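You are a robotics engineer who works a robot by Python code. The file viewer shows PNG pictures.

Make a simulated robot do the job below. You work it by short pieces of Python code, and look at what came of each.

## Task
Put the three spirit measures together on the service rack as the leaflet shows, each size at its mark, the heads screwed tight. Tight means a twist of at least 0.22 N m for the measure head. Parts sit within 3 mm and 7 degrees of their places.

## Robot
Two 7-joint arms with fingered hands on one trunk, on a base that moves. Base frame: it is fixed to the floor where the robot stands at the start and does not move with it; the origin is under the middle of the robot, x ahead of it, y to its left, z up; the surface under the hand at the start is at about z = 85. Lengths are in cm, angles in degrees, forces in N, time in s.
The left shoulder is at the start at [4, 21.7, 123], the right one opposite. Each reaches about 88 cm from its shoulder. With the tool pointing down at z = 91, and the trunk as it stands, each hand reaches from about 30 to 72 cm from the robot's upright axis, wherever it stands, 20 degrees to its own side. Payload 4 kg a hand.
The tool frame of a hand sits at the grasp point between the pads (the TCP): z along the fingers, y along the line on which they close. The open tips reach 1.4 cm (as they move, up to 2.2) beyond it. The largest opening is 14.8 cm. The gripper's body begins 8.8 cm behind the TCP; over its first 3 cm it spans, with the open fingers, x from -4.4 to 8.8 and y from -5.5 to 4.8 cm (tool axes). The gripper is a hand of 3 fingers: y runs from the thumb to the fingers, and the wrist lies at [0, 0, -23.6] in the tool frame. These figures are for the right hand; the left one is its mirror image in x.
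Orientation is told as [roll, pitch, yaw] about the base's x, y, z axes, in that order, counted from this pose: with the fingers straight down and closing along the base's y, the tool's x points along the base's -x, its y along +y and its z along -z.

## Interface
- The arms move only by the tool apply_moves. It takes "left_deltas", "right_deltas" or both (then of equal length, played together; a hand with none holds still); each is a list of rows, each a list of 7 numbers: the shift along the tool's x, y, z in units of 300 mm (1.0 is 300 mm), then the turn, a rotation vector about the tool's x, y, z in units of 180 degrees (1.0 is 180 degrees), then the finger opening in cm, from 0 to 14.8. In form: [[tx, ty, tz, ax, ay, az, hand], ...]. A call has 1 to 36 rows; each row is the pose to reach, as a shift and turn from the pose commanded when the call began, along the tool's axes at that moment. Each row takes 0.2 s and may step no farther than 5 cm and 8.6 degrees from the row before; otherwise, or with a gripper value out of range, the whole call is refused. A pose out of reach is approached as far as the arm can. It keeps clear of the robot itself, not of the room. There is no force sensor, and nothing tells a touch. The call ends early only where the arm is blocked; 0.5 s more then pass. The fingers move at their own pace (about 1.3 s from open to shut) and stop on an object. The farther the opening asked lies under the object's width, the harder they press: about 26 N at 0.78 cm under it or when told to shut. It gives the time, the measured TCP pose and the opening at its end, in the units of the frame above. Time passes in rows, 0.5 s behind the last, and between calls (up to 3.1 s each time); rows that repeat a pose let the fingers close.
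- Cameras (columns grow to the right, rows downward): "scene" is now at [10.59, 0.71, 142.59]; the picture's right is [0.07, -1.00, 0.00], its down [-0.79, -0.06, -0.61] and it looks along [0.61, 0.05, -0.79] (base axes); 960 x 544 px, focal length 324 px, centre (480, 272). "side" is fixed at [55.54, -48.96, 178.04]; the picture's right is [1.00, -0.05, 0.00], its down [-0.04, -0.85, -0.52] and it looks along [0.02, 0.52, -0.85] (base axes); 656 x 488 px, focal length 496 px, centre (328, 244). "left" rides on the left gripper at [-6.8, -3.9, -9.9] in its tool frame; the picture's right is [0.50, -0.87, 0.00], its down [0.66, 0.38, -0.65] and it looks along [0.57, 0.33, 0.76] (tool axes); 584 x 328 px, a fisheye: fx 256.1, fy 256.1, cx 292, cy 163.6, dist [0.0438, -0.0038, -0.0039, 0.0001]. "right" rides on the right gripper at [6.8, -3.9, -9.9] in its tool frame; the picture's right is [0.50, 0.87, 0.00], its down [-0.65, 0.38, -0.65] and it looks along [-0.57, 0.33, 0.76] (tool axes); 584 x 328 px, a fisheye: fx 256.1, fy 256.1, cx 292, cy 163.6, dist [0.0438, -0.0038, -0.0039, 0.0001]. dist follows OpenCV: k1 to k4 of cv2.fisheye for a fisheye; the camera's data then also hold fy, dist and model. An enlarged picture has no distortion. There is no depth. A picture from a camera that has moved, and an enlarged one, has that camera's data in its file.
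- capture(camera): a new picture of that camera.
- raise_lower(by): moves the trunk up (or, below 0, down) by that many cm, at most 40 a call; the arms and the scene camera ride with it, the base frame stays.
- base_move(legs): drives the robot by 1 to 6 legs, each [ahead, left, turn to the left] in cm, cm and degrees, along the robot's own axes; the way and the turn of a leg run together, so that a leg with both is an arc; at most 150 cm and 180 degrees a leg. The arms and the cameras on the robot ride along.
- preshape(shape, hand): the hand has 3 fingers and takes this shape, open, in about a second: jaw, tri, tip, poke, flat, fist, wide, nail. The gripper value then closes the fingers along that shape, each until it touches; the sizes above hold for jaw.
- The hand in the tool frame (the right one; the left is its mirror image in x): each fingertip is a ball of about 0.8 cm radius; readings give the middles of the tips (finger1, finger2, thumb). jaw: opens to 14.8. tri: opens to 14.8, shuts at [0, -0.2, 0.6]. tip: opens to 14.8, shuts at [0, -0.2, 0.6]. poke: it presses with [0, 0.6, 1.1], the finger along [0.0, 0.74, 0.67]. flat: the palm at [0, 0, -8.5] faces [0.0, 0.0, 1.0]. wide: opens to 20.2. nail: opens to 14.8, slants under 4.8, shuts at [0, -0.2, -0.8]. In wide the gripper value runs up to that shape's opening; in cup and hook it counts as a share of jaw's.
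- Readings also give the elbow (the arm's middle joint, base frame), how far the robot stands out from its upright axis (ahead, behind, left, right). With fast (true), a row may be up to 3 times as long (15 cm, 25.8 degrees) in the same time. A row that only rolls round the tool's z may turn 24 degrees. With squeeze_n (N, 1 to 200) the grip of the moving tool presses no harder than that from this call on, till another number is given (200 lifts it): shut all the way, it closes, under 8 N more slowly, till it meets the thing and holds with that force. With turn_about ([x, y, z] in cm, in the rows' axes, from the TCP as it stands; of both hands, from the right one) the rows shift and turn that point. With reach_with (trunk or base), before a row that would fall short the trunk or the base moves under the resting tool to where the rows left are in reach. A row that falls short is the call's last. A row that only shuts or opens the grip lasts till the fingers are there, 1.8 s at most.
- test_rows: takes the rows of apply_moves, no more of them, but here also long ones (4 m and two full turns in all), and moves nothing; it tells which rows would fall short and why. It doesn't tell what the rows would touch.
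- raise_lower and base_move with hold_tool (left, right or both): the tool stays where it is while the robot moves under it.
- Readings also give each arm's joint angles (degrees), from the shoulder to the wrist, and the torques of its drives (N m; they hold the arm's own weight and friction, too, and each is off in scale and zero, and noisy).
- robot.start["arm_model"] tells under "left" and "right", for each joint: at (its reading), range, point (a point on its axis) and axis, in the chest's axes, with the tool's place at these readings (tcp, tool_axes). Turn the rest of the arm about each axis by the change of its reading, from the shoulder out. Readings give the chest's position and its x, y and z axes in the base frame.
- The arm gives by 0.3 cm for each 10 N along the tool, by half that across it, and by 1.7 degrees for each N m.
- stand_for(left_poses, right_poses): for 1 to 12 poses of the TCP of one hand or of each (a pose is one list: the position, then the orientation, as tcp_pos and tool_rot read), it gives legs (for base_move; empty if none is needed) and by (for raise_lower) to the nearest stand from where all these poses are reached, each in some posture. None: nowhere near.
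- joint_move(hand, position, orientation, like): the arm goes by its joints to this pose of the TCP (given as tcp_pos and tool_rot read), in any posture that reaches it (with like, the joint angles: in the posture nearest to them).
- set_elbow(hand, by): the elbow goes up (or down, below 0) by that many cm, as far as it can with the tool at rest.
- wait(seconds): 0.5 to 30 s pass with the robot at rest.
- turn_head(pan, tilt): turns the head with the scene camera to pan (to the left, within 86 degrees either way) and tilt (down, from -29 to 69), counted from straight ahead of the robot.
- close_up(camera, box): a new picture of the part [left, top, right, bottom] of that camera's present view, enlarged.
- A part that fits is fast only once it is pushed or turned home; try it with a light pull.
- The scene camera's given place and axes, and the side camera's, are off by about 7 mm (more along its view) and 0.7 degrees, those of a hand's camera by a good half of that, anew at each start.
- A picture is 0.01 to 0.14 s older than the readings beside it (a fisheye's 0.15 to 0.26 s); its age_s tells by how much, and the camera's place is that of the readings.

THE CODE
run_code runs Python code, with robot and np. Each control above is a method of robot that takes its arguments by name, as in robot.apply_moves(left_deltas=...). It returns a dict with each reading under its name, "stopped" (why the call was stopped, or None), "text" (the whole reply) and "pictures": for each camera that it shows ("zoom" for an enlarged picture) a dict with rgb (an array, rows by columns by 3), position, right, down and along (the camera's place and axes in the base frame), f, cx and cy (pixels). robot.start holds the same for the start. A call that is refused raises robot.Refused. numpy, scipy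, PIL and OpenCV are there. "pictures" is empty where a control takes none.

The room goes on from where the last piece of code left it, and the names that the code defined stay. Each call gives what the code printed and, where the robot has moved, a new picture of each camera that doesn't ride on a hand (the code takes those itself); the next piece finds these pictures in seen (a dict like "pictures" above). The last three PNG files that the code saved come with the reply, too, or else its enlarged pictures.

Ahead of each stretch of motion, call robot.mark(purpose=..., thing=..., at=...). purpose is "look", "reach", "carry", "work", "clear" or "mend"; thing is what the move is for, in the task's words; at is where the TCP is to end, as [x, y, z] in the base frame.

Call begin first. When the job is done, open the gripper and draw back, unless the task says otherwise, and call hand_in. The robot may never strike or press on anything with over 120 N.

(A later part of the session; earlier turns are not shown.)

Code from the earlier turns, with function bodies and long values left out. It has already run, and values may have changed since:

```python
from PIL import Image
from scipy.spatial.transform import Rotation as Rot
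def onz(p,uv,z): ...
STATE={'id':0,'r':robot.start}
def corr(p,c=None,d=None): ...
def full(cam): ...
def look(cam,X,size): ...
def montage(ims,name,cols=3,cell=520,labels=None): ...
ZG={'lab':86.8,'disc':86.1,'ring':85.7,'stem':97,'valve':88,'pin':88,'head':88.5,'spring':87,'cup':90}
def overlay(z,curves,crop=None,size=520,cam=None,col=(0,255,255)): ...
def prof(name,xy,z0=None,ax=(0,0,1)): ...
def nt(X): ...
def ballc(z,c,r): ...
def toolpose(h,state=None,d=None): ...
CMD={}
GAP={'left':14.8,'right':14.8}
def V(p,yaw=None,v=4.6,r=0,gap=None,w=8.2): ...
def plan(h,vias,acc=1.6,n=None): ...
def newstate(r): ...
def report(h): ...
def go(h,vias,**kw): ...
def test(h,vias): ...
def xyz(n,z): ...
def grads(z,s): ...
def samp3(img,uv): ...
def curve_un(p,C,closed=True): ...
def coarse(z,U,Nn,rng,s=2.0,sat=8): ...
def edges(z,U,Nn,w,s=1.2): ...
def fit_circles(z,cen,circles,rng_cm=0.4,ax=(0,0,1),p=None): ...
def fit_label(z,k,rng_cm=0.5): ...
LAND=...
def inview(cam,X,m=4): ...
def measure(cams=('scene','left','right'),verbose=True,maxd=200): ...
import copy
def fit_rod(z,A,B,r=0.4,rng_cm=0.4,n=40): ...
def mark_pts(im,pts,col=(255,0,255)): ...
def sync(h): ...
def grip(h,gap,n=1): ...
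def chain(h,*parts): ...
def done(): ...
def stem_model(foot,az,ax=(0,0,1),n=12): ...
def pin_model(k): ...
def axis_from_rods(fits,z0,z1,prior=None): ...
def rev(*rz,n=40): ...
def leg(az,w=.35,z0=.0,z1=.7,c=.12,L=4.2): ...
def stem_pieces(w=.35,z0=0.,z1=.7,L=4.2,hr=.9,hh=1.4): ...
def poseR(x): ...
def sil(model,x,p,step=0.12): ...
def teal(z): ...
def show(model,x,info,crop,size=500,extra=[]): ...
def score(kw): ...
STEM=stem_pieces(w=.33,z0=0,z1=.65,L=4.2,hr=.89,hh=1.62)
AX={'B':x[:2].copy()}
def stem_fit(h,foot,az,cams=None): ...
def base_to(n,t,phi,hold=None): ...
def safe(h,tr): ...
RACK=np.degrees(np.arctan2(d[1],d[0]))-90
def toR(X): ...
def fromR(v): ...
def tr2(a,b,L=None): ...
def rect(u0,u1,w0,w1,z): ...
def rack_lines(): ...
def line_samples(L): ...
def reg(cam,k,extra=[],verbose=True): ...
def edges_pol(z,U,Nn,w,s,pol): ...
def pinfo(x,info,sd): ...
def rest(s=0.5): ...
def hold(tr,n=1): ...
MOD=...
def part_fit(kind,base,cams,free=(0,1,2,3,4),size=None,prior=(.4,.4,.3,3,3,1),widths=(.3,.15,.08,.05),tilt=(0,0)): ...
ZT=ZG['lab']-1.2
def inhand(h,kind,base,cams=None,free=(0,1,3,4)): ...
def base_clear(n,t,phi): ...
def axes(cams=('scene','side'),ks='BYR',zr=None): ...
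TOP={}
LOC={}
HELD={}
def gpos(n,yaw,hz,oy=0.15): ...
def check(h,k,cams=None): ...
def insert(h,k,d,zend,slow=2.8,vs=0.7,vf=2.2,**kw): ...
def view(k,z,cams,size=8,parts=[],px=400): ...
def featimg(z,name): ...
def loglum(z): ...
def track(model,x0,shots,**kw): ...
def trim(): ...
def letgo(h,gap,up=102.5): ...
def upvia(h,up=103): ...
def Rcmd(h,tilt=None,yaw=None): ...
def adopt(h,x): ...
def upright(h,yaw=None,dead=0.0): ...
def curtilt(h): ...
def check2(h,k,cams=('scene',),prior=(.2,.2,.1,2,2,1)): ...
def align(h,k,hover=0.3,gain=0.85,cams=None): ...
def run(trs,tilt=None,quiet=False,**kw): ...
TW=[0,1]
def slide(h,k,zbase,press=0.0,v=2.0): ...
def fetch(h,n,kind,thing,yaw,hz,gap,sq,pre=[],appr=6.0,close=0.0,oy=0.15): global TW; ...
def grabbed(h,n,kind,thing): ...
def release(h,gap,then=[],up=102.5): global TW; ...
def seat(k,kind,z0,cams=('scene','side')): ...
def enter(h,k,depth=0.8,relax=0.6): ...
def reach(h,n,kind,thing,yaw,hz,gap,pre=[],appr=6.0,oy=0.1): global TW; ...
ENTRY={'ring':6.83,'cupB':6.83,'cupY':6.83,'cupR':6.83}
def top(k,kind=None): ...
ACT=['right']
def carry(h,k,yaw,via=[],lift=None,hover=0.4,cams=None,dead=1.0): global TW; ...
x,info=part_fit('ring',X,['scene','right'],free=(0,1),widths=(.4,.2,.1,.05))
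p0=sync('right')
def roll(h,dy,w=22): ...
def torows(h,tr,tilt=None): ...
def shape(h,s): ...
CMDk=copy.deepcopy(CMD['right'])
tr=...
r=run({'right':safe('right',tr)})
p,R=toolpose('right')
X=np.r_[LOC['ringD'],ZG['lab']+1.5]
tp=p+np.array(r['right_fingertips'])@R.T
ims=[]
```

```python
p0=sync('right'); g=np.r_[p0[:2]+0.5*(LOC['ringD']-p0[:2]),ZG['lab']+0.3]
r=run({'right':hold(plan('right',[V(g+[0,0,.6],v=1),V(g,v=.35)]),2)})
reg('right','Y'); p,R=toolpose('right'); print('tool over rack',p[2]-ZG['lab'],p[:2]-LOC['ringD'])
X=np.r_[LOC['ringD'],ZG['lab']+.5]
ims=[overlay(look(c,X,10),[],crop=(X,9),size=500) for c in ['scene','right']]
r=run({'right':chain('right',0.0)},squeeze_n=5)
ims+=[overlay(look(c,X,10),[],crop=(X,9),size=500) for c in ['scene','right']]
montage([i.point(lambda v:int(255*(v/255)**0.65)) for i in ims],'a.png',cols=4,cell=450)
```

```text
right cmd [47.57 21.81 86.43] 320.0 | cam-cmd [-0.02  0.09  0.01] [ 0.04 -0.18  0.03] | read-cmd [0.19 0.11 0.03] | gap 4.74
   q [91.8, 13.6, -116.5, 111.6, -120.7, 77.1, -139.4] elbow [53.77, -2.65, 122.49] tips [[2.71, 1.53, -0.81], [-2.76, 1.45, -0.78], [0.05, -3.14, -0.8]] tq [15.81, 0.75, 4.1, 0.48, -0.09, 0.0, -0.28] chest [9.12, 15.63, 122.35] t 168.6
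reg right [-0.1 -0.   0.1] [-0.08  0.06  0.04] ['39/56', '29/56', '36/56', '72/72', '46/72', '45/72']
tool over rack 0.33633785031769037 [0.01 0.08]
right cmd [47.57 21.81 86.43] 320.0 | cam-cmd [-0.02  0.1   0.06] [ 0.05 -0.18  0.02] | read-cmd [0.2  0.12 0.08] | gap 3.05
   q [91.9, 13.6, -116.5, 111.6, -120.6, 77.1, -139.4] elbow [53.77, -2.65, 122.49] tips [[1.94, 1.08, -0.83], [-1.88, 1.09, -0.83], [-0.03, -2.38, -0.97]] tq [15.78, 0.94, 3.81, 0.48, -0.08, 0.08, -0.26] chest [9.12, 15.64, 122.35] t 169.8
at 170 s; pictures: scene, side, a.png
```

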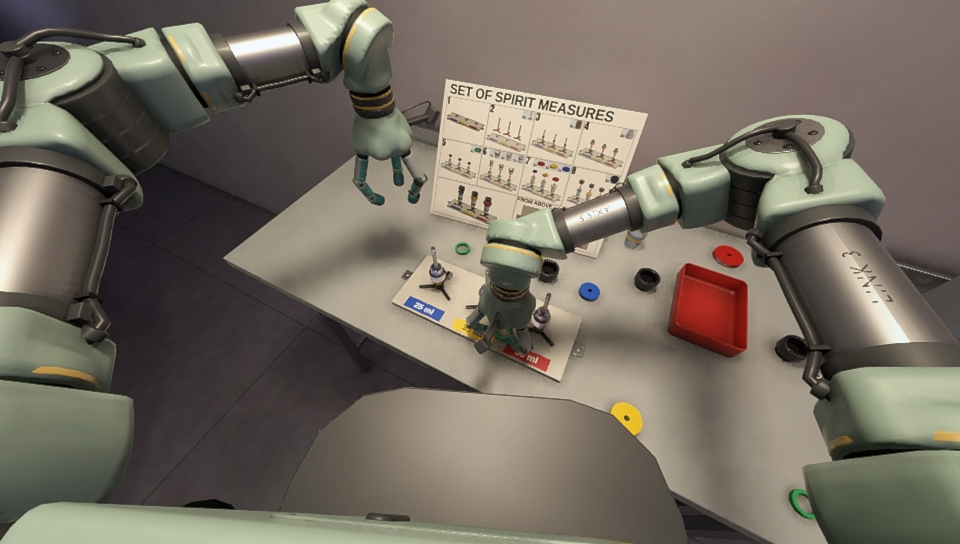

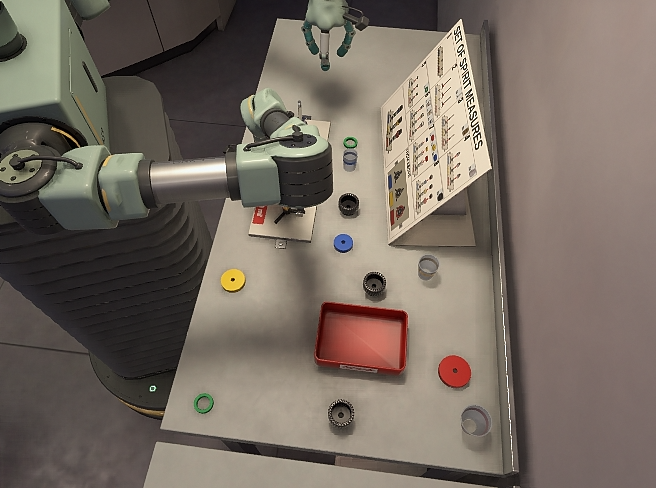

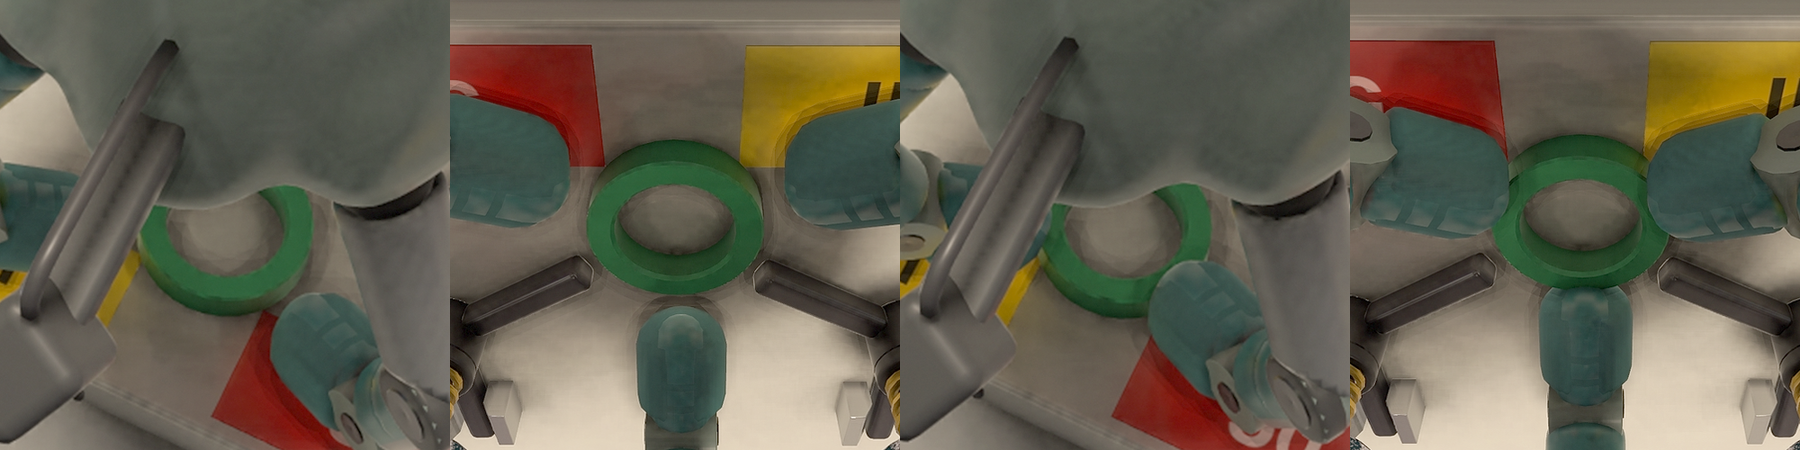

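```python
robot.mark(purpose='mend',thing='seal ring',at=[*LOC['ringD'],ZG['lab']])
p0=sync('right'); g=np.r_[p0[:2],ZG['lab']-0.25]
r=run({'right':hold(chain('right',4.5,[V(g,v=.25)]),2)})
reg('right','Y'); p,R=toolpose('right'); print('tool over rack',p[2]-ZG['lab'],p[:2]-LOC['ringD'])
X=np.r_[LOC['ringD'],ZG['lab']+.5]
ims=[overlay(look(c,X,10),[],crop=(X,9),size=500) for c in ['scene','right']]
montage([i.point(lambda v:int(255*(v/255)**0.65)) for i in ims],'a.png',cols=2,cell=450)
```

```text
right cmd [47.55 21.91 85.88] 320.0 | cam-cmd [ 0.01 -0.11  0.18] [-0.01 -0.24 -0.05] | read-cmd [-0.06 -0.07  0.01] | gap 4.0
   q [91.3, 13.4, -116.8, 111.1, -120.8, 76.9, -139.5] elbow [53.72, -2.57, 121.82] tips [[2.15, 1.27, -0.99], [-2.25, 1.23, -1.02], [-0.01, -2.75, -0.95]] tq [15.05, 0.21, 3.07, -0.08, -0.3, -0.27, -0.34] chest [8.98, 15.76, 122.45] t 172.2
reg right [ 0.06 -0.    0.06] [-0.   -0.03  0.08] ['54/56', '36/56', '39/56', '72/72', '44/72', '43/72']
tool over rack -0.15925550049132653 [-0.03  0.06]
at 172 s; pictures: scene, side, a.png
```

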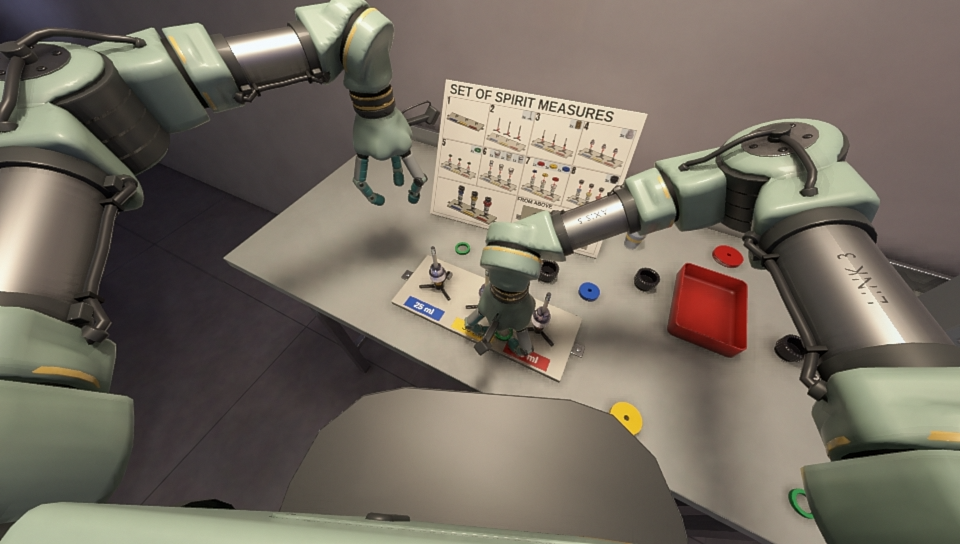

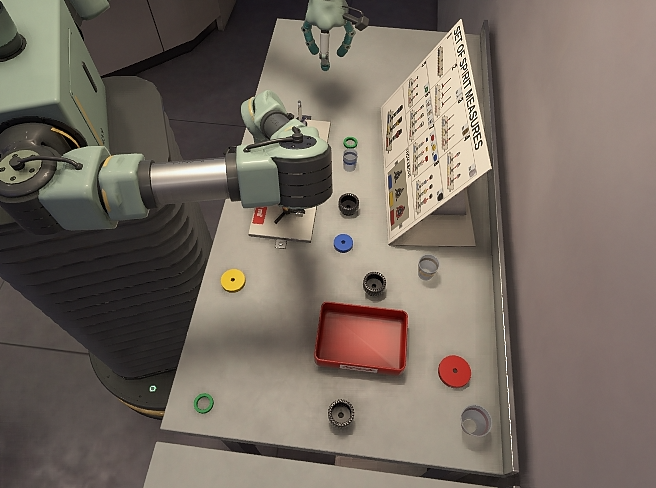

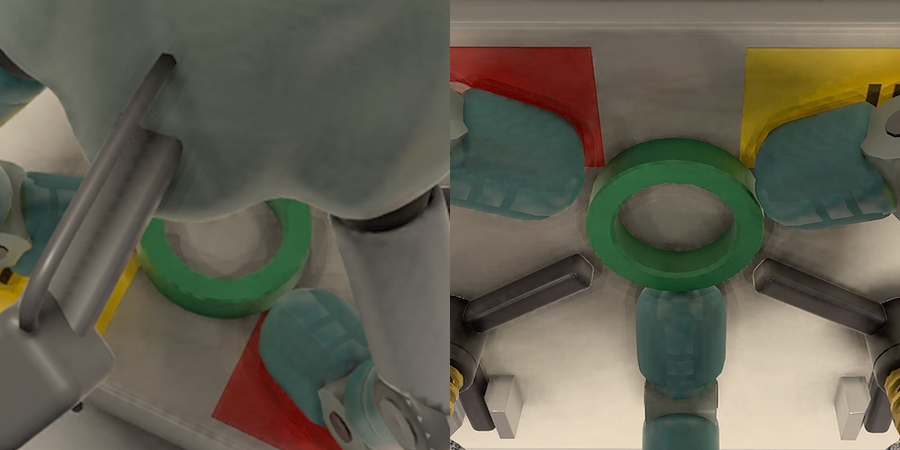

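```python
p0=sync('right')
r=run({'right':chain('right',0.0)},squeeze_n=5)
r=run({'right':hold(plan('right',[V(p0+[0,0,2.6],v=.8)]),2)})
reg('right','Y'); p,R=toolpose('right'); HELD['right']=dict(kind='ring',thing='seal ring',n='ringD')
x,info=part_fit('ring',p+[0,0,0.0],['right','scene'],prior=(.3,.3,.5,5,5,1)); adopt('right',x); print('in hand',HELD['right']['o'],x[3:5])
X=p; ims=[overlay(look(c,X,8),[],crop=(X,7),size=500).point(lambda v:int(255*(v/255)**0.65)) for c in ['scene','right']]
montage(ims+show(MOD['ring'],x,info[:1],(X,7),500),'a.png',cols=3,cell=450)
```

```text
right cmd [47.58 21.78 85.97] 320.0 | cam-cmd [-0.02  0.02  0.05] [-0.01 -0.23 -0.04] | read-cmd [-0.09  0.07 -0.12] | gap 3.57
   q [91.3, 13.4, -116.8, 111.1, -120.9, 76.8, -139.4] elbow [53.72, -2.57, 121.82] tips [[1.97, 1.1, -0.96], [-2.06, 1.04, -1.02], [0.02, -2.59, -0.93]] tq [15.06, 0.22, 3.06, -0.32, -0.41, -0.19, -0.33] chest [8.99, 15.77, 122.45] t 173.0
right cmd [47.58 21.78 88.57] 320.0 | cam-cmd [-0.1  -0.03 -0.12] [-0.01 -0.17 -0.17] | read-cmd [ 0.01  0.13 -0.33] | gap 3.21
   q [94.1, 14.0, -115.4, 113.1, -118.7, 78.1, -139.7] elbow [53.82, -3.13, 123.72] tips [[2.0, 1.13, -0.89], [-1.89, 1.09, -0.92], [-0.02, -2.52, -0.79]] tq [16.29, -0.05, 4.35, 0.17, 0.0, -0.02, -0.27] chest [9.13, 15.73, 122.43] t 174.4
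reg right [-0.09  0.14  0.03] [-0.01 -0.01  0.14] ['39/56', '29/56', '29/56', '69/72', '66/72', '62/72']
fit [47.44 21.67 88.57  1.52 -2.96  0.  ] sd [0.03 0.01 0.04 0.8  0.75] right 97/157 scene 82/154
in hand [ 0.06 -0.16 -0.22] [ 1.52 -2.96]
at 174 s; pictures: scene, side, a.png
```

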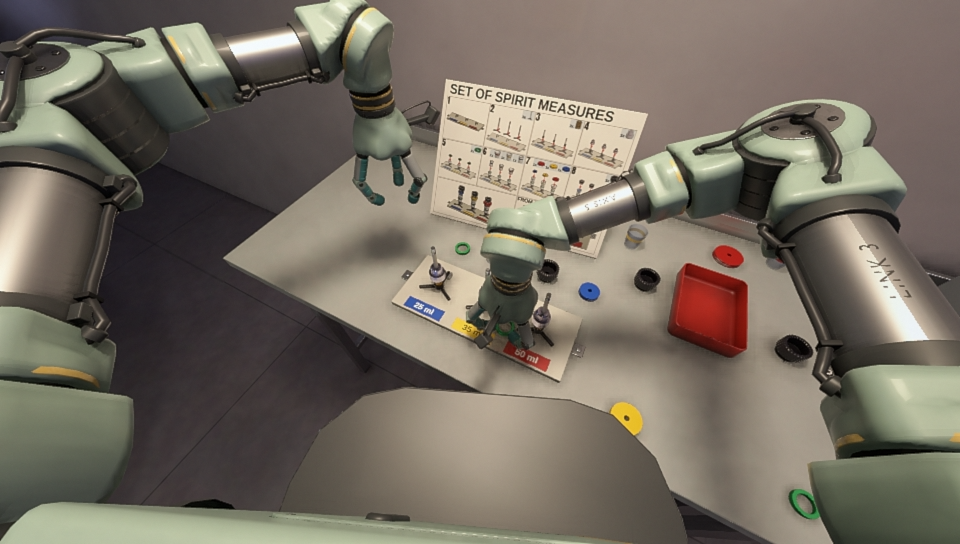

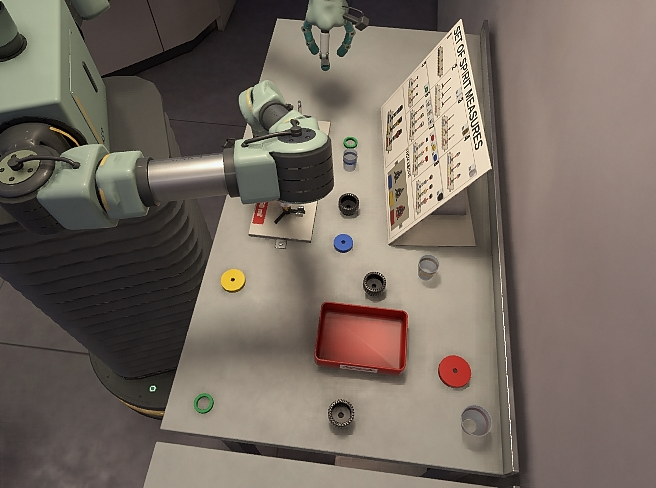

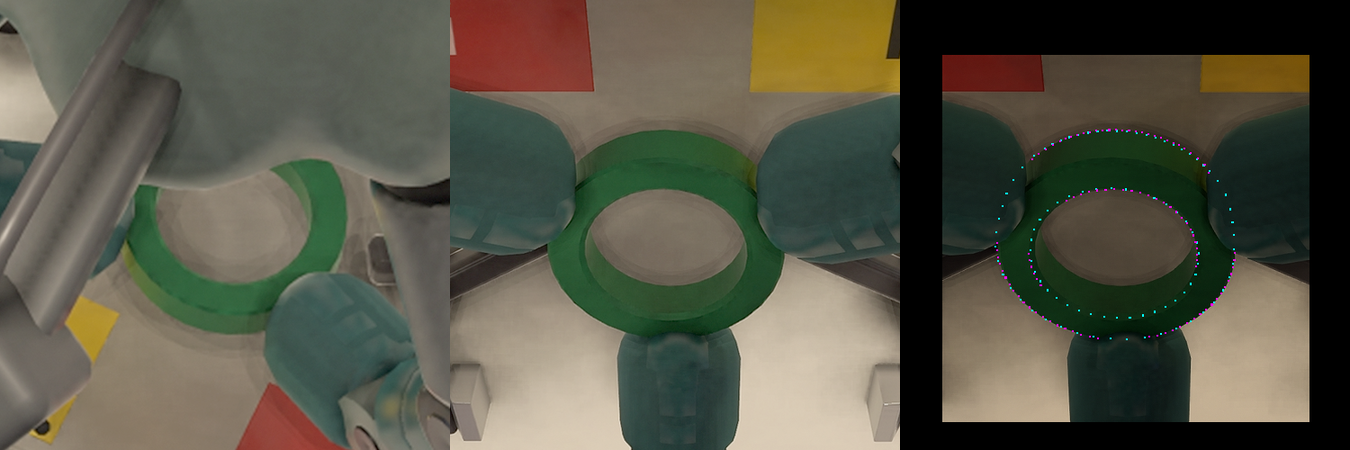

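```python
def carry_over(h,k,yaw,via=[],lift=None,dead=1.0,v=4.0,clear=0.6):
    global TW
    ACT[0]=h; H=HELD[h]; p0=sync(h); t=upright(h,yaw,dead); oo=Rcmd(h,t,yaw)@H['o']; tgt=TOP[k]+[0,0,clear]-oo
    tr=hold(plan(h,[V(p0+[0,0,2],v=1.0,r=.5),V(np.r_[p0[:2],lift or p0[2]+9],r=3,v=3)]+via+[V(tgt+[0,0,1.8],yaw,r=1.6,v=v),V(tgt,v=1.0)],acc=1.0),2); TW=[.2,.8]
    s=robot.test_rows(**{h+'_deltas':torows(h,tr[:36],t)})['text']
    if 'short' in s: print(s); raise RuntimeError('short')
    robot.mark(purpose='carry',thing=H['thing'],at=tgt.tolist())
    r=run({h:tr},tilt=t); TW=[0,1]
    if r[h+'_finger_gap']<2: print('LOST'); return []
    o0=H['o'].copy(); ims=check(h,k); adopt(h,H['x']); print('shift in hand',H['o']-o0); return ims
ims=carry_over('right','Y',320,lift=101.8,dead=1.5)
montage(ims,'a.png',cols=2,cell=400); trim()
```

```text
right cmd [52.22 26.56 98.91] 320.0 | cam-cmd [-0.13  0.2   0.17] [-2.67  0.88  0.05] | read-cmd [0.11 0.23 0.09] | gap 3.21
   q [104.5, 8.9, -109.0, 96.7, -100.2, 87.2, -160.1] elbow [52.73, 0.31, 130.72] tips [[1.9, 1.1, -1.01], [-1.95, 1.17, -0.89], [-0.02, -2.41, -0.86]] tq [17.03, 1.2, 4.92, -1.2, -0.09, -0.05, -0.25] chest [9.14, 15.75, 122.43] t 177.5
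reg right [-0.01 -0.05  0.08] [-0.08  0.04  0.03] ['41/56', '28/56', '35/56', '72/72', '72/72', '72/72']
fit [52.05 26.6  99.31 -1.31  0.46  0.  ] sd [0.01 0.01 0.88 0.64] right 99/158
fit [52.1  26.59 99.24 -1.77 -0.15  0.  ] sd [0.03 0.01 0.03 0.71 0.54] scene 91/154 right 84/157
off [-0.02 -0.11 -6.25] hand only [ 0.03 -0.13 -6.31] predicted [ 0.08 -0.11 -6.31] tilt [-1.77 -0.15]
shift in hand [-0.08  0.07  0.06]
at 178 s; pictures: scene, side, a.png
```

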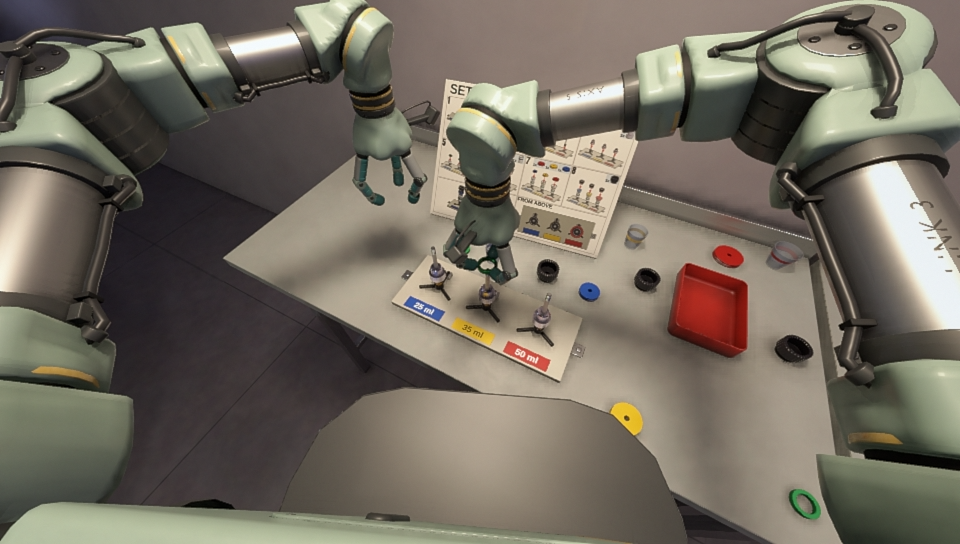

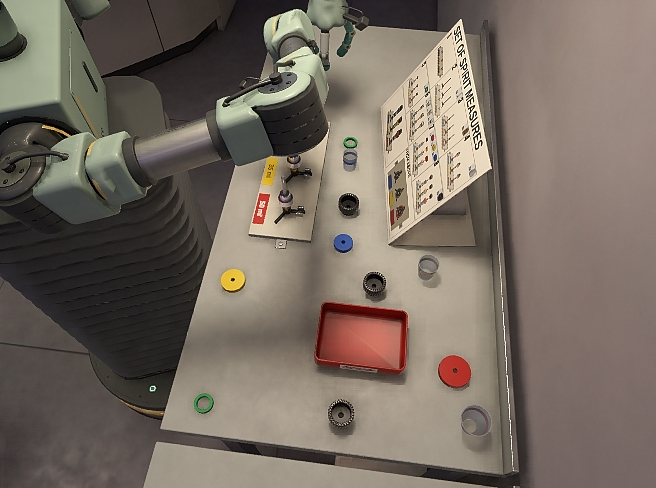

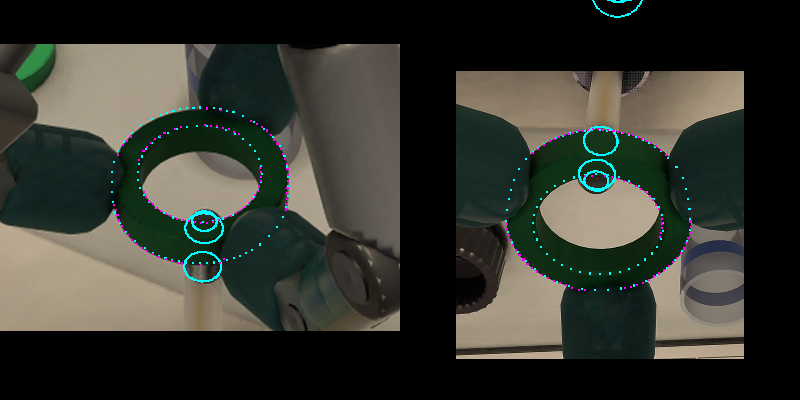

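```python
NECK={}
def top(k,kind=None):
    kind=kind or HELD[ACT[0]]['kind']
    if kind in ENTRY: return np.r_[NECK.get(k,AX[k]),ZG['lab']+ENTRY[kind]]
    return TOP[k].copy()
def neck(k,cams):
    x,info=part_fit('valve',np.r_[AX[k],ZG['lab']+3.63],cams,free=(0,1),prior=(.2,.2,.1,2,2,1),widths=(.2,.1,.06)); print('neck',k,x[:2]-AX[k])
    if np.hypot(*(x[:2]-AX[k]))<.2: NECK[k]=x[:2].copy()
def down_to(h,k,hover=0.35,relax=0.6):
    H=HELD[h]; adopt(h,H['x']); err=toolpose(h)[0]-CMD[h]['p']; p0=sync(h); off=top(k)+[0,0,hover]-H['x'][:3]
    tg=p0+off+np.r_[relax*np.clip(err[:2],-.25,.25),0]
    robot.mark(purpose='carry',thing=H['thing'],at=tg.tolist())
    run({h:hold(plan(h,[V(tg+[0,0,.5],v=1.8),V(tg,v=.5)]),2)},quiet=True); return check(h,k)
neck('Y',['scene','right'])
ims=down_to('right','Y')
off=top('Y')-HELD['right']['x'][:3]
montage(ims,'a.png',cols=2,cell=400); trim()
```

```text
fit [52.13 26.46 89.76  0.    0.    0.  ] sd [0.01 0.01] scene 91/128 right 74/120
neck Y [ 0.06 -0.01]
reg right [0.03 0.05 0.01] [-0.02 -0.07  0.02] ['3/56', '2/56', '1/56', '72/72', '72/72', '72/72']
fit [52.21 26.47 93.31 -0.46  0.5   0.  ] sd [0.01 0.01 0.85 0.69] right 91/158
fit [52.1  26.51 93.42 -0.6   2.29  0.  ] sd [0.03 0.01 0.03 0.72 0.6 ] scene 66/153 right 87/159
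off [ 0.03 -0.05 -0.46] hand only [-0.09 -0.01 -0.35] predicted [-0.05 -0.02 -0.35] tilt [-0.6   2.29]
at 179 s; pictures: scene, side, a.png
```

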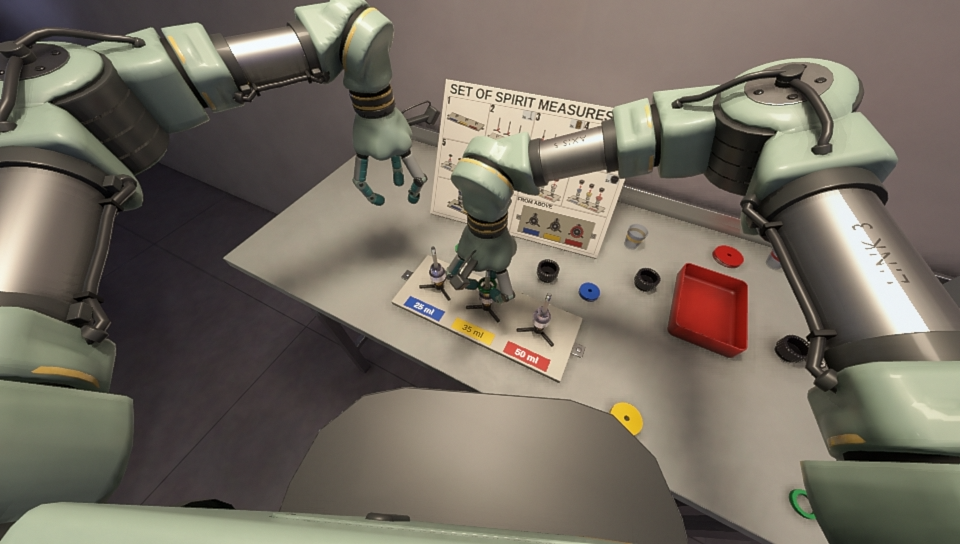

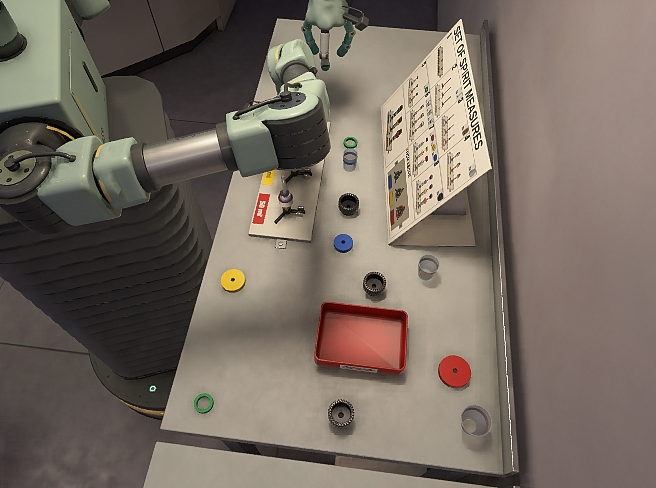

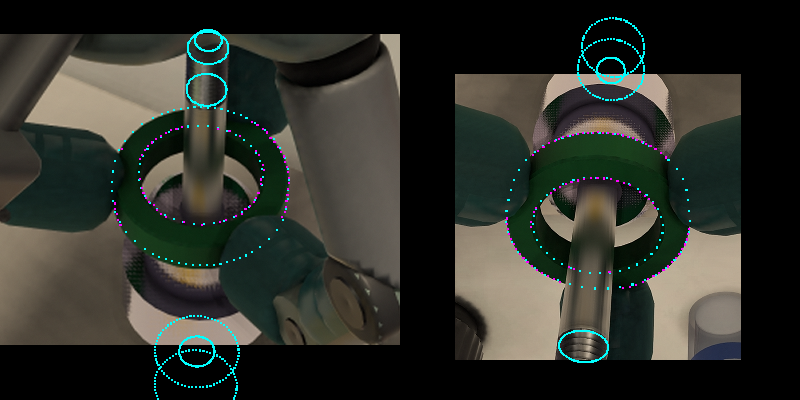

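```python
def set_on(h,k,zbase,d=(0,0),v=.45):
    H=HELD[h]; p0=sync(h); z=(H['x'][2]+H['x1'][2])/2; d=np.r_[d,0]; tg=p0+d+[0,0,ZG['lab']+zbase-z]
    robot.mark(purpose='carry',thing=H['thing'],at=tg.tolist())
    run({h:hold(plan(h,[V(p0+d-[0,0,.2],v=.4,r=.05),V(tg,v=v)]),2)}); ims=check(h,k); print('base over rack',H['x'][2]-ZG['lab'],H['x1'][2]-ZG['lab'],'hand short by',toolpose(h)[0][2]-tg[2]); return ims
ims=set_on('right','Y',5.25,(-0.04,-0.03)); montage(ims,'a.png',cols=2,cell=400); trim()
```

```text
right cmd [52.17 26.53 91.17] 320.0 | cam-cmd [-0.14  0.02  0.14] [-2.53  0.9  -0.03] | read-cmd [0.05 0.02 0.11] | gap 3.22
   q [96.6, 7.9, -113.2, 95.6, -105.9, 80.8, -156.0] elbow [53.23, 1.2, 125.46] tips [[2.05, 1.09, -0.99], [-1.88, 1.27, -0.89], [-0.02, -2.41, -0.86]] tq [16.46, 1.87, 3.73, -0.57, 0.02, 0.02, -0.26] chest [9.12, 15.75, 122.44] t 180.7
reg right [-0.01  0.04 -0.02] [-0.02  0.06  0.13] ['0/56', '9/56', '7/56', '72/72', '72/72', '72/72']
fit [52.13 26.46 91.4  -1.29 -1.04  0.  ] sd [0.01 0.01 0.87 0.78] right 93/157
fit [52.09 26.45 91.4  -1.   -0.69  0.  ] sd [0.02 0.01 0.03 0.75 0.67] scene 95/154 right 86/157
off [0.03 0.01 1.56] hand only [ 0.   -0.    1.56] predicted [0.01 0.02 1.56] tilt [-1.   -0.69]
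base over rack 5.269265349296958 5.270495871666924 hand short by 0.0758498022892411
at 181 s; pictures: scene, side, a.png
```

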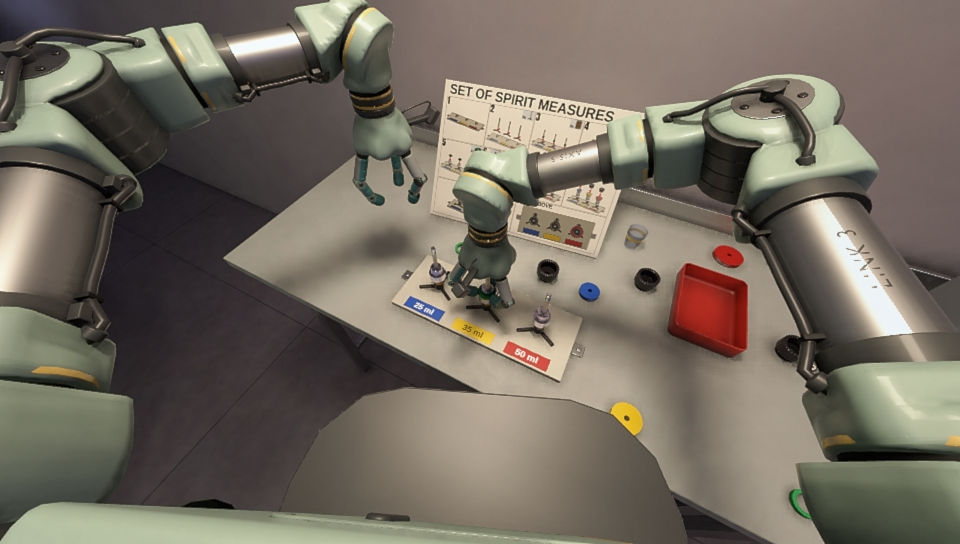

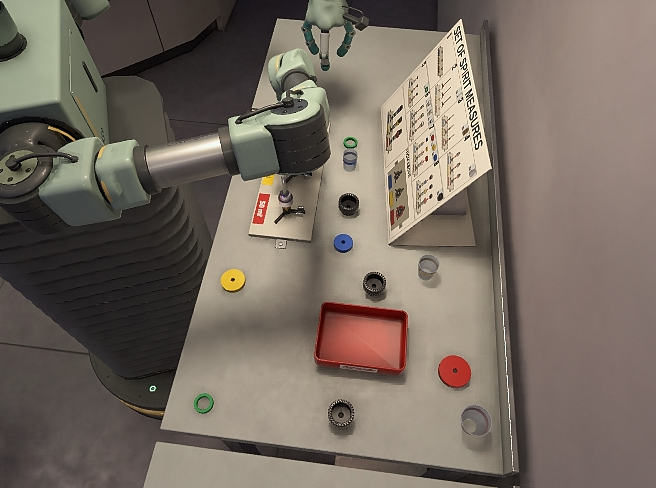

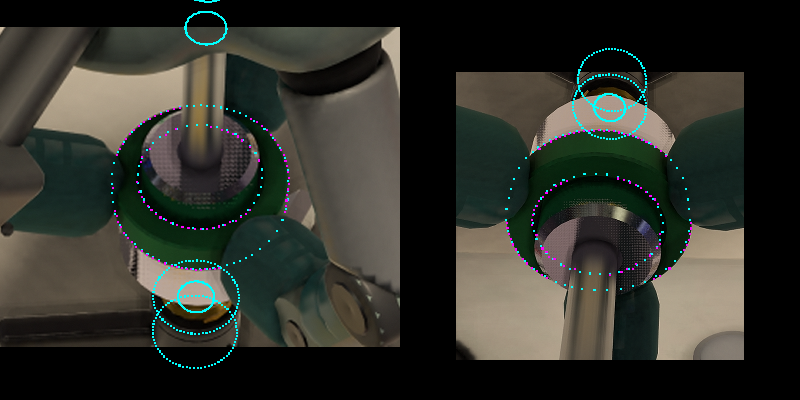

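```python
def fetch_nail(h,n,thing,yaw,pre=[],gap=4.5,appr=5):
    global TW
    sync(h); g=gpos(n,yaw,-0.2,-0.1)
    tr=hold(plan(h,pre+[V(np.r_[g[:2],ZT+appr+1],yaw,r=appr*.7,gap=gap),V(g+[0,0,.9],v=2.2),V(g,v=.35)]),1); TW=[.25,.75] if pre else [0,.7]
    t=robot.test_rows(**{h+'_deltas':torows(h,tr[:36],[0,0])})['text']
    if 'short' in t: print(t); raise RuntimeError('short')
    robot.mark(purpose='reach',thing=thing,at=g.tolist())
    r=run({h:tr},tilt=[0,0]); TW=[0,1]; LAND.pop(n,None)
    tz=np.array(r[h+'_fingertips'])[:,2].mean(); print('tips z',tz)
    if tz>-0.88:
        c=CMD[h]['p']; r=run({h:hold(plan(h,[V(c-[0,0,.2],v=.3)]),1)}); tz=np.array(r[h+'_fingertips'])[:,2].mean(); print('tips z',tz)
    if tz>-0.86: raise RuntimeError('no touch')
    r=run({h:chain(h,0.0)},squeeze_n=5); p0=sync(h)
    x,info=part_fit('ring',np.r_[LOC[n],ZT+.03],[h],free=(0,1,3,4),prior=(.3,.3,.2,3,3,1),widths=(.25,.12,.06))
    HELD[h]=dict(kind='ring',thing=thing,n=n); adopt(h,x); print('in hand',HELD[h]['o'],'tilt',x[3:5]); HELD[h]['o'][2]=-0.2
    return show(MOD['ring'],x,info,(x[:3]+[0,0,.3],7),400)
letgo('right',4.5); sync('right')
ims=fetch_nail('right','ringR','seal ring',190,pre=[upvia('right',101.5),V([46,5,101.5],255,r=6),V([37,-19,96],200,r=5)])
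ims+=seat('Y','ring',5.23)[:1]
montage(ims,'a.png',cols=2,cell=400); trim()
```

```text
right hand would fall short: row 15, 16, 17, 18, 19, 20, 21, 22, 23, 24, 25, 26, 27, 28 (row 15: joint 4 at its end (1 is at the shoulder); short by 2.5 cm and 5.0 degrees; another posture of the arm reaches the last pose; with reach_with the robot looks for a place from which the rows are in reach)
right fingertips at the last pose, as now bent (base frame): [[37.4, -27.0, 85.4], [32.2, -27.9, 85.3], [34.0, -22.9, 85.3]]
Traceback (most recent call last):
  File "code79", line 19, in <module>
    ims=fetch_nail('right','ringR','seal ring',190,pre=[upvia('right',101.5),V([46,5,101.5],255,r=6),V([37,-19,96],200,r=5)])
  File "code79", line 7, in fetch_nail
    if 'short' in t: print(t); raise RuntimeError('short')
                               ^^^^^^^^^^^^^^^^^^^^^^^^^^^
RuntimeError: short
at 182 s; pictures: scene, side
```

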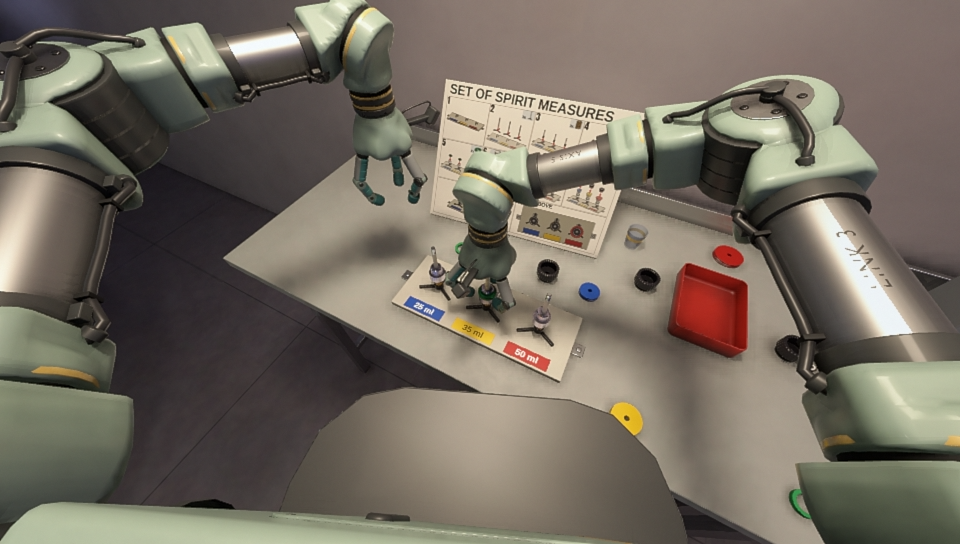

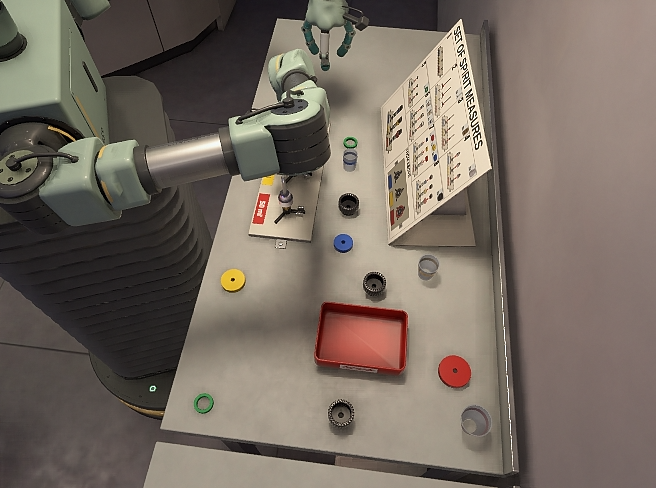

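```python
TW=[0,1]
ims=fetch_nail('right','ringR','seal ring',190,pre=[upvia('right',101.5),V([52,2,101.5],265,r=8),V([43,-22,95],205,r=6)],appr=3)
ims+=seat('Y','ring',5.23)[:1]
montage(ims,'a.png',cols=2,cell=400); trim()
```

```text
right cmd [ 34.45 -26.02  84.77] 190.0 | cam-cmd [ 0.1  -0.1   0.19] [-0.02  0.35  0.23] | read-cmd [ 0.07 -0.19  0.05] | gap 4.45
   q [98.5, 114.4, -128.7, 136.4, -140.6, 84.9, -84.6] elbow [12.37, -40.82, 118.54] tips [[2.57, 1.52, -1.02], [-2.49, 1.54, -0.85], [-0.03, -3.01, -0.91]] tq [-2.73, -1.55, 1.42, 0.67, -0.05, -0.19, -0.29] chest [8.84, 15.67, 122.17] t 187.8
tips z -0.9266666666666667
right cmd [ 34.45 -26.02  84.77] 190.0 | cam-cmd [ 0.16 -0.09  0.22] [0.01 0.45 0.26] | read-cmd [ 0.21 -0.12 -0.05] | gap 3.35
   q [98.5, 114.4, -128.6, 136.4, -140.6, 84.9, -84.6] elbow [12.35, -40.81, 118.29] tips [[2.01, 1.18, -0.79], [-2.11, 1.2, -0.88], [-0.05, -2.35, -0.78]] tq [-3.41, -1.01, 0.99, 1.68, -0.02, 0.08, -0.3] chest [8.86, 15.7, 122.18] t 188.6
fit [ 34.55 -26.25  85.    -2.88   4.02   0.  ] sd [0.01 0.01 1.01 0.89] right 95/158
in hand [-0.09  0.13 -0.01] tilt [-2.88  4.02]
fit [52.07 26.42 91.35  0.89 -0.93  0.  ] sd [0.01 0.01 0.01 0.65 0.61] scene 127/153 side 123/152
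SEAT Y ring z 5.22 xy off [ 0.   -0.05] tilt [ 0.89 -0.93]
at 189 s; pictures: scene, side, a.png
```

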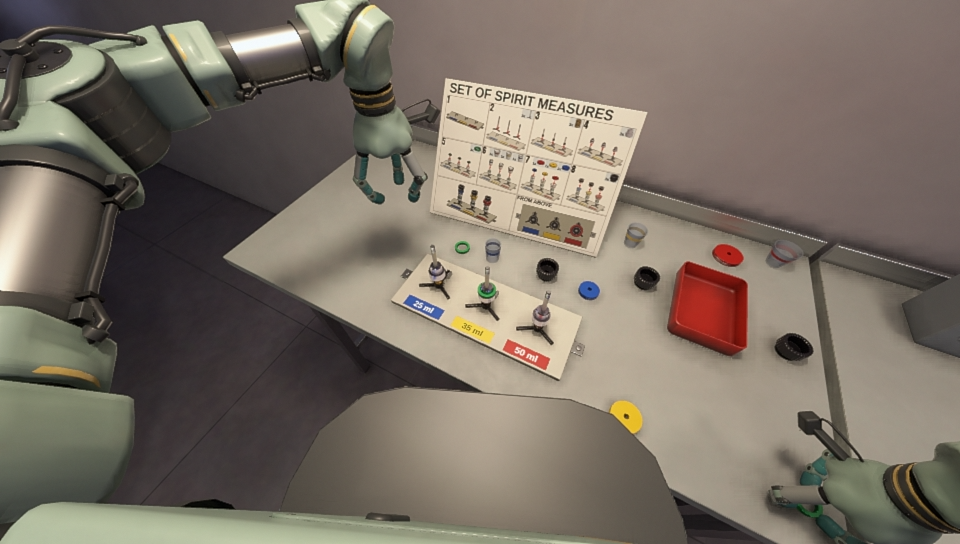

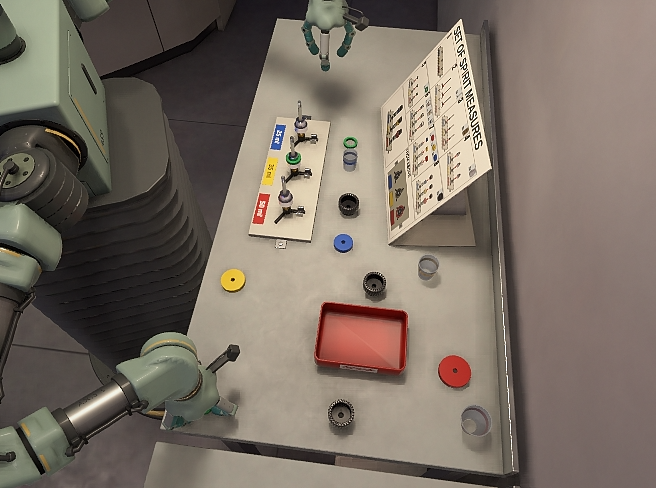

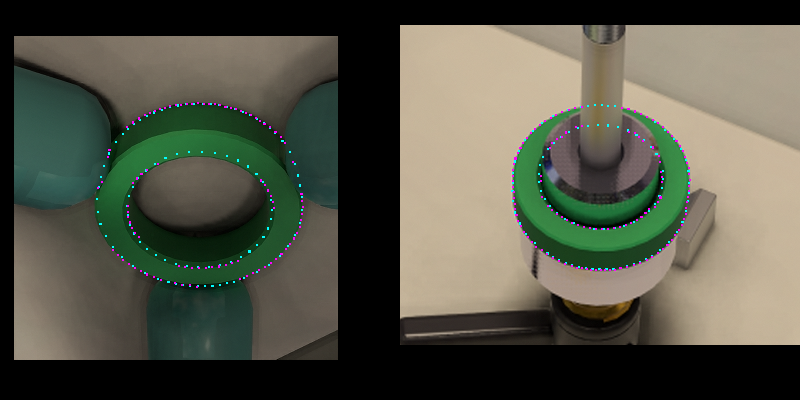

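```python
def lift_check(h,dz=2.6,cams=()):
    p0=sync(h); H=HELD[h]; robot.mark(purpose='carry',thing=H['thing'],at=(p0+[0,0,dz]).tolist())
    r=run({h:hold(plan(h,[V(p0+[0,0,dz],v=.8)]),1)}); p,R=toolpose(h)
    x,info=part_fit(H['kind'],p+R@H['o'],[h]+list(cams),prior=(.3,.3,.15,4,4,1)); adopt(h,x); print('in hand',H['o'],x[3:5]); H['good']=r[h+'_finger_gap']>2.9 and info[0]['n']>0.4*info[0]['of']
    return show(MOD[H['kind']],x,info[:1],(x[:3]+[0,0,.3],7),400)
def carry_over(h,k,yaw,via=[],dead=1.0,v=4.0,clear=0.6):
    global TW
    ACT[0]=h; H=HELD[h]; p0=sync(h); t=upright(h,yaw,dead); oo=Rcmd(h,t,yaw)@H['o']; tgt=TOP[k]+[0,0,clear]-oo
    tr=hold(plan(h,via+[V(tgt+[0,0,1.8],yaw,r=1.6,v=v),V(tgt,v=1.0)],acc=1.0),2); TW=[.2,.8]
    s=robot.test_rows(**{h+'_deltas':torows(h,tr[:36],t)})['text']
    if 'short' in s: TW=[0,1]; print(s); raise RuntimeError('short')
    robot.mark(purpose='carry',thing=H['thing'],at=tgt.tolist())
    r=run({h:tr},tilt=t); TW=[0,1]
    if r[h+'_finger_gap']<2: print('LOST'); raise RuntimeError('lost')
    o0=H['o'].copy(); ims=check(h,k); adopt(h,H['x']); print('shift in hand',H['o']-o0); return ims
ims=lift_check('right')
if HELD['right']['good']:
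    ims+=carry_over('right','R',115,via=[V([38,-26,92],185,r=3,v=3),V([47,-15,99],165,r=8,v=4),V([52,4,101],130,r=6,v=4)],dead=1.5)
montage(ims,'a.png',cols=3,cell=400); trim()
```

```text
right cmd [ 34.61 -26.11  87.59] 190.0 | cam-cmd [ 0.03  0.13 -0.38] [-0.05  0.39  0.13] | read-cmd [-0.06  0.05 -0.39] | gap 3.22
   q [93.9, 114.5, -121.3, 138.6, -138.1, 86.7, -84.8] elbow [12.33, -41.1, 119.93] tips [[2.01, 1.11, -0.94], [-2.0, 1.12, -0.87], [-0.01, -2.43, -0.84]] tq [-1.95, 0.09, 2.91, 1.36, -0.1, -0.13, -0.29] chest [8.85, 15.51, 122.4] t 190.6
fit [ 34.67 -25.89  87.49  -1.14   0.19   0.  ] sd [0.05 0.04 0.06 0.98 0.86] right 122/160
in hand [ 0.05 -0.09 -0.28] [-1.14  0.19]
right cmd [50.01 15.68 98.86] 115.0 | cam-cmd [-0.25 -0.04  0.03] [-0.28 -0.09  0.1 ] | read-cmd [-0.18 -0.03  0.01] | gap 3.23
   q [91.3, 29.2, -91.1, 120.7, -124.3, 107.9, 44.5] elbow [53.06, -12.22, 123.13] tips [[1.94, 0.98, -0.92], [-1.95, 0.97, -0.91], [-0.01, -2.43, -0.84]] tq [15.42, 1.02, 5.27, 0.03, 0.01, -0.01, -0.41] chest [9.15, 15.68, 122.33] t 195.6
reg right [ 0.06 -0.01  0.05] [-0.04 -0.03  0.06] ['44/56', '41/56', '28/56', '10/72', '56/72']
fit [49.91 15.69 99.09  0.33  1.65  0.  ] sd [0.01 0.01 0.81 0.72] right 111/158
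fit [49.83 15.69 99.03  2.31  0.68  0.  ] sd [0.01 0.01 0.01 0.69 0.51] scene 71/158 right 90/159
off [ 0.28  0.   -6.07] hand only [ 0.21  0.01 -6.13] predicted [ 0.24  0.02 -6.13] tilt [2.31 0.68]
shift in hand [-0.03  0.03  0.06]
at 196 s; pictures: scene, side, a.png
```

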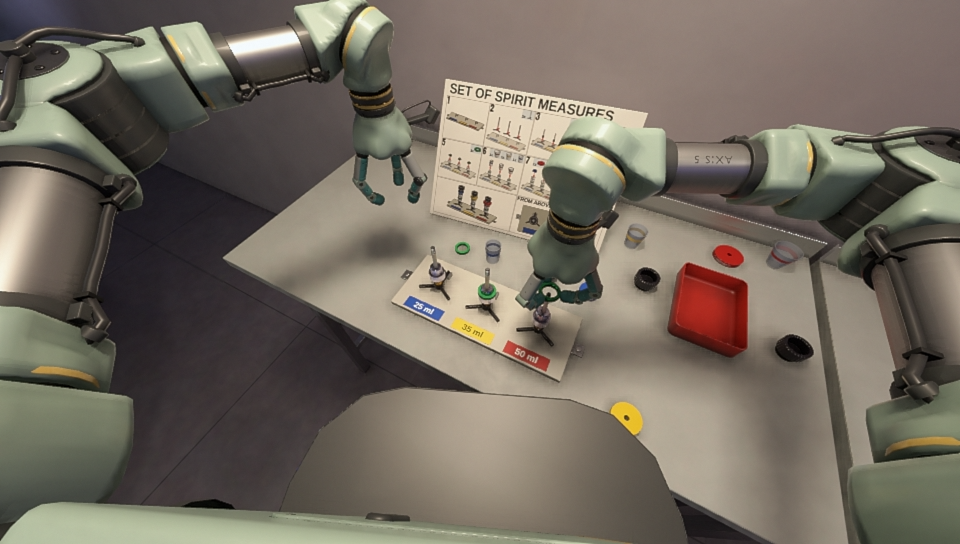

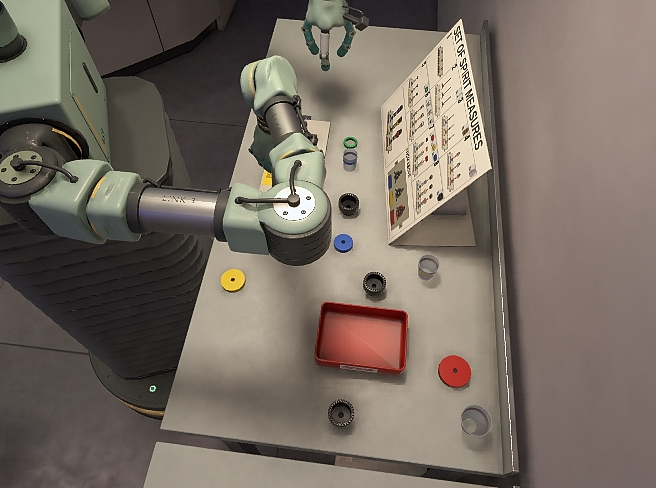

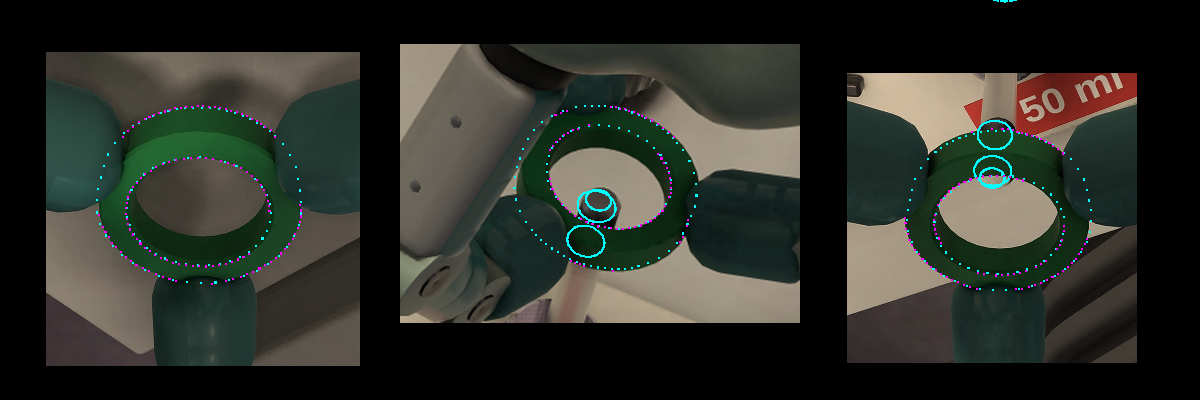

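```python
def ring_on(h,k):
    neck(k,['scene',h]); ims=down_to(h,k); H=HELD[h]
    off=top(k)-(H['x'][:3]+H['x1'][:3])/2; print('off',off)
    if np.hypot(*off[:2])<0.25: ims+=set_on(h,k,5.25,off[:2]*0.7)
    return ims
ims=ring_on('right','R'); montage(ims,'a.png',cols=4,cell=330); trim()
```

```text
fit [50.13 15.68 89.76  0.    0.    0.  ] sd [0.01 0.01] scene 93/128 right 95/120
neck R [ 0.01 -0.02]
reg right [ 0.11 -0.03  0.05] [ 0.09 -0.13 -0.02] ['53/56', '34/56', '30/56', '16/72', '72/72', '11/72']
fit [50.21 15.59 93.36  0.72  1.78  0.  ] sd [0.01 0.01 0.81 0.74] right 96/158
fit [50.12 15.66 93.26  1.    2.07  0.  ] sd [0.01 0.01 0.01 0.65 0.56] scene 84/160 right 70/157
off [ 0.01  0.03 -0.3 ] hand only [-0.08  0.09 -0.4 ] predicted [-0.05  0.11 -0.4 ] tilt [1.   2.07]
off [-0.04  0.06 -0.35]
right cmd [50.1  15.61 91.22] 115.0 | cam-cmd [-0.06  0.07  0.09] [-0.28 -0.11  0.1 ] | read-cmd [-0.07  0.14  0.12] | gap 3.23
   q [83.2, 28.8, -96.0, 118.5, -132.0, 102.1, 46.4] elbow [52.85, -11.89, 118.01] tips [[1.94, 0.98, -0.92], [-1.95, 0.97, -0.91], [-0.01, -2.43, -0.84]] tq [15.22, 0.2, 4.65, 0.77, -0.16, -0.01, -0.22] chest [9.15, 15.68, 122.33] t 199.1
reg right [0.07 0.01 0.02] [0.04 0.01 0.06] ['53/56', '13/56', '32/56', '7/72', '72/72', '21/72']
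fit [50.08 15.69 91.47  0.61  1.61  0.  ] sd [0.01 0.01 0.77 0.7 ] right 97/158
fit [50.03 15.73 91.39  0.93  1.57  0.  ] sd [0.01 0.01 0.01 0.72 0.71] scene 79/160 right 97/158
off [ 0.1  -0.05  1.57] hand only [ 0.05 -0.01  1.49] predicted [0.09 0.01 1.49] tilt [0.93 1.57]
base over rack 5.256685654209747 5.344268696114057 hand short by 0.0416708361850624
at 199 s; pictures: scene, side, a.png
```

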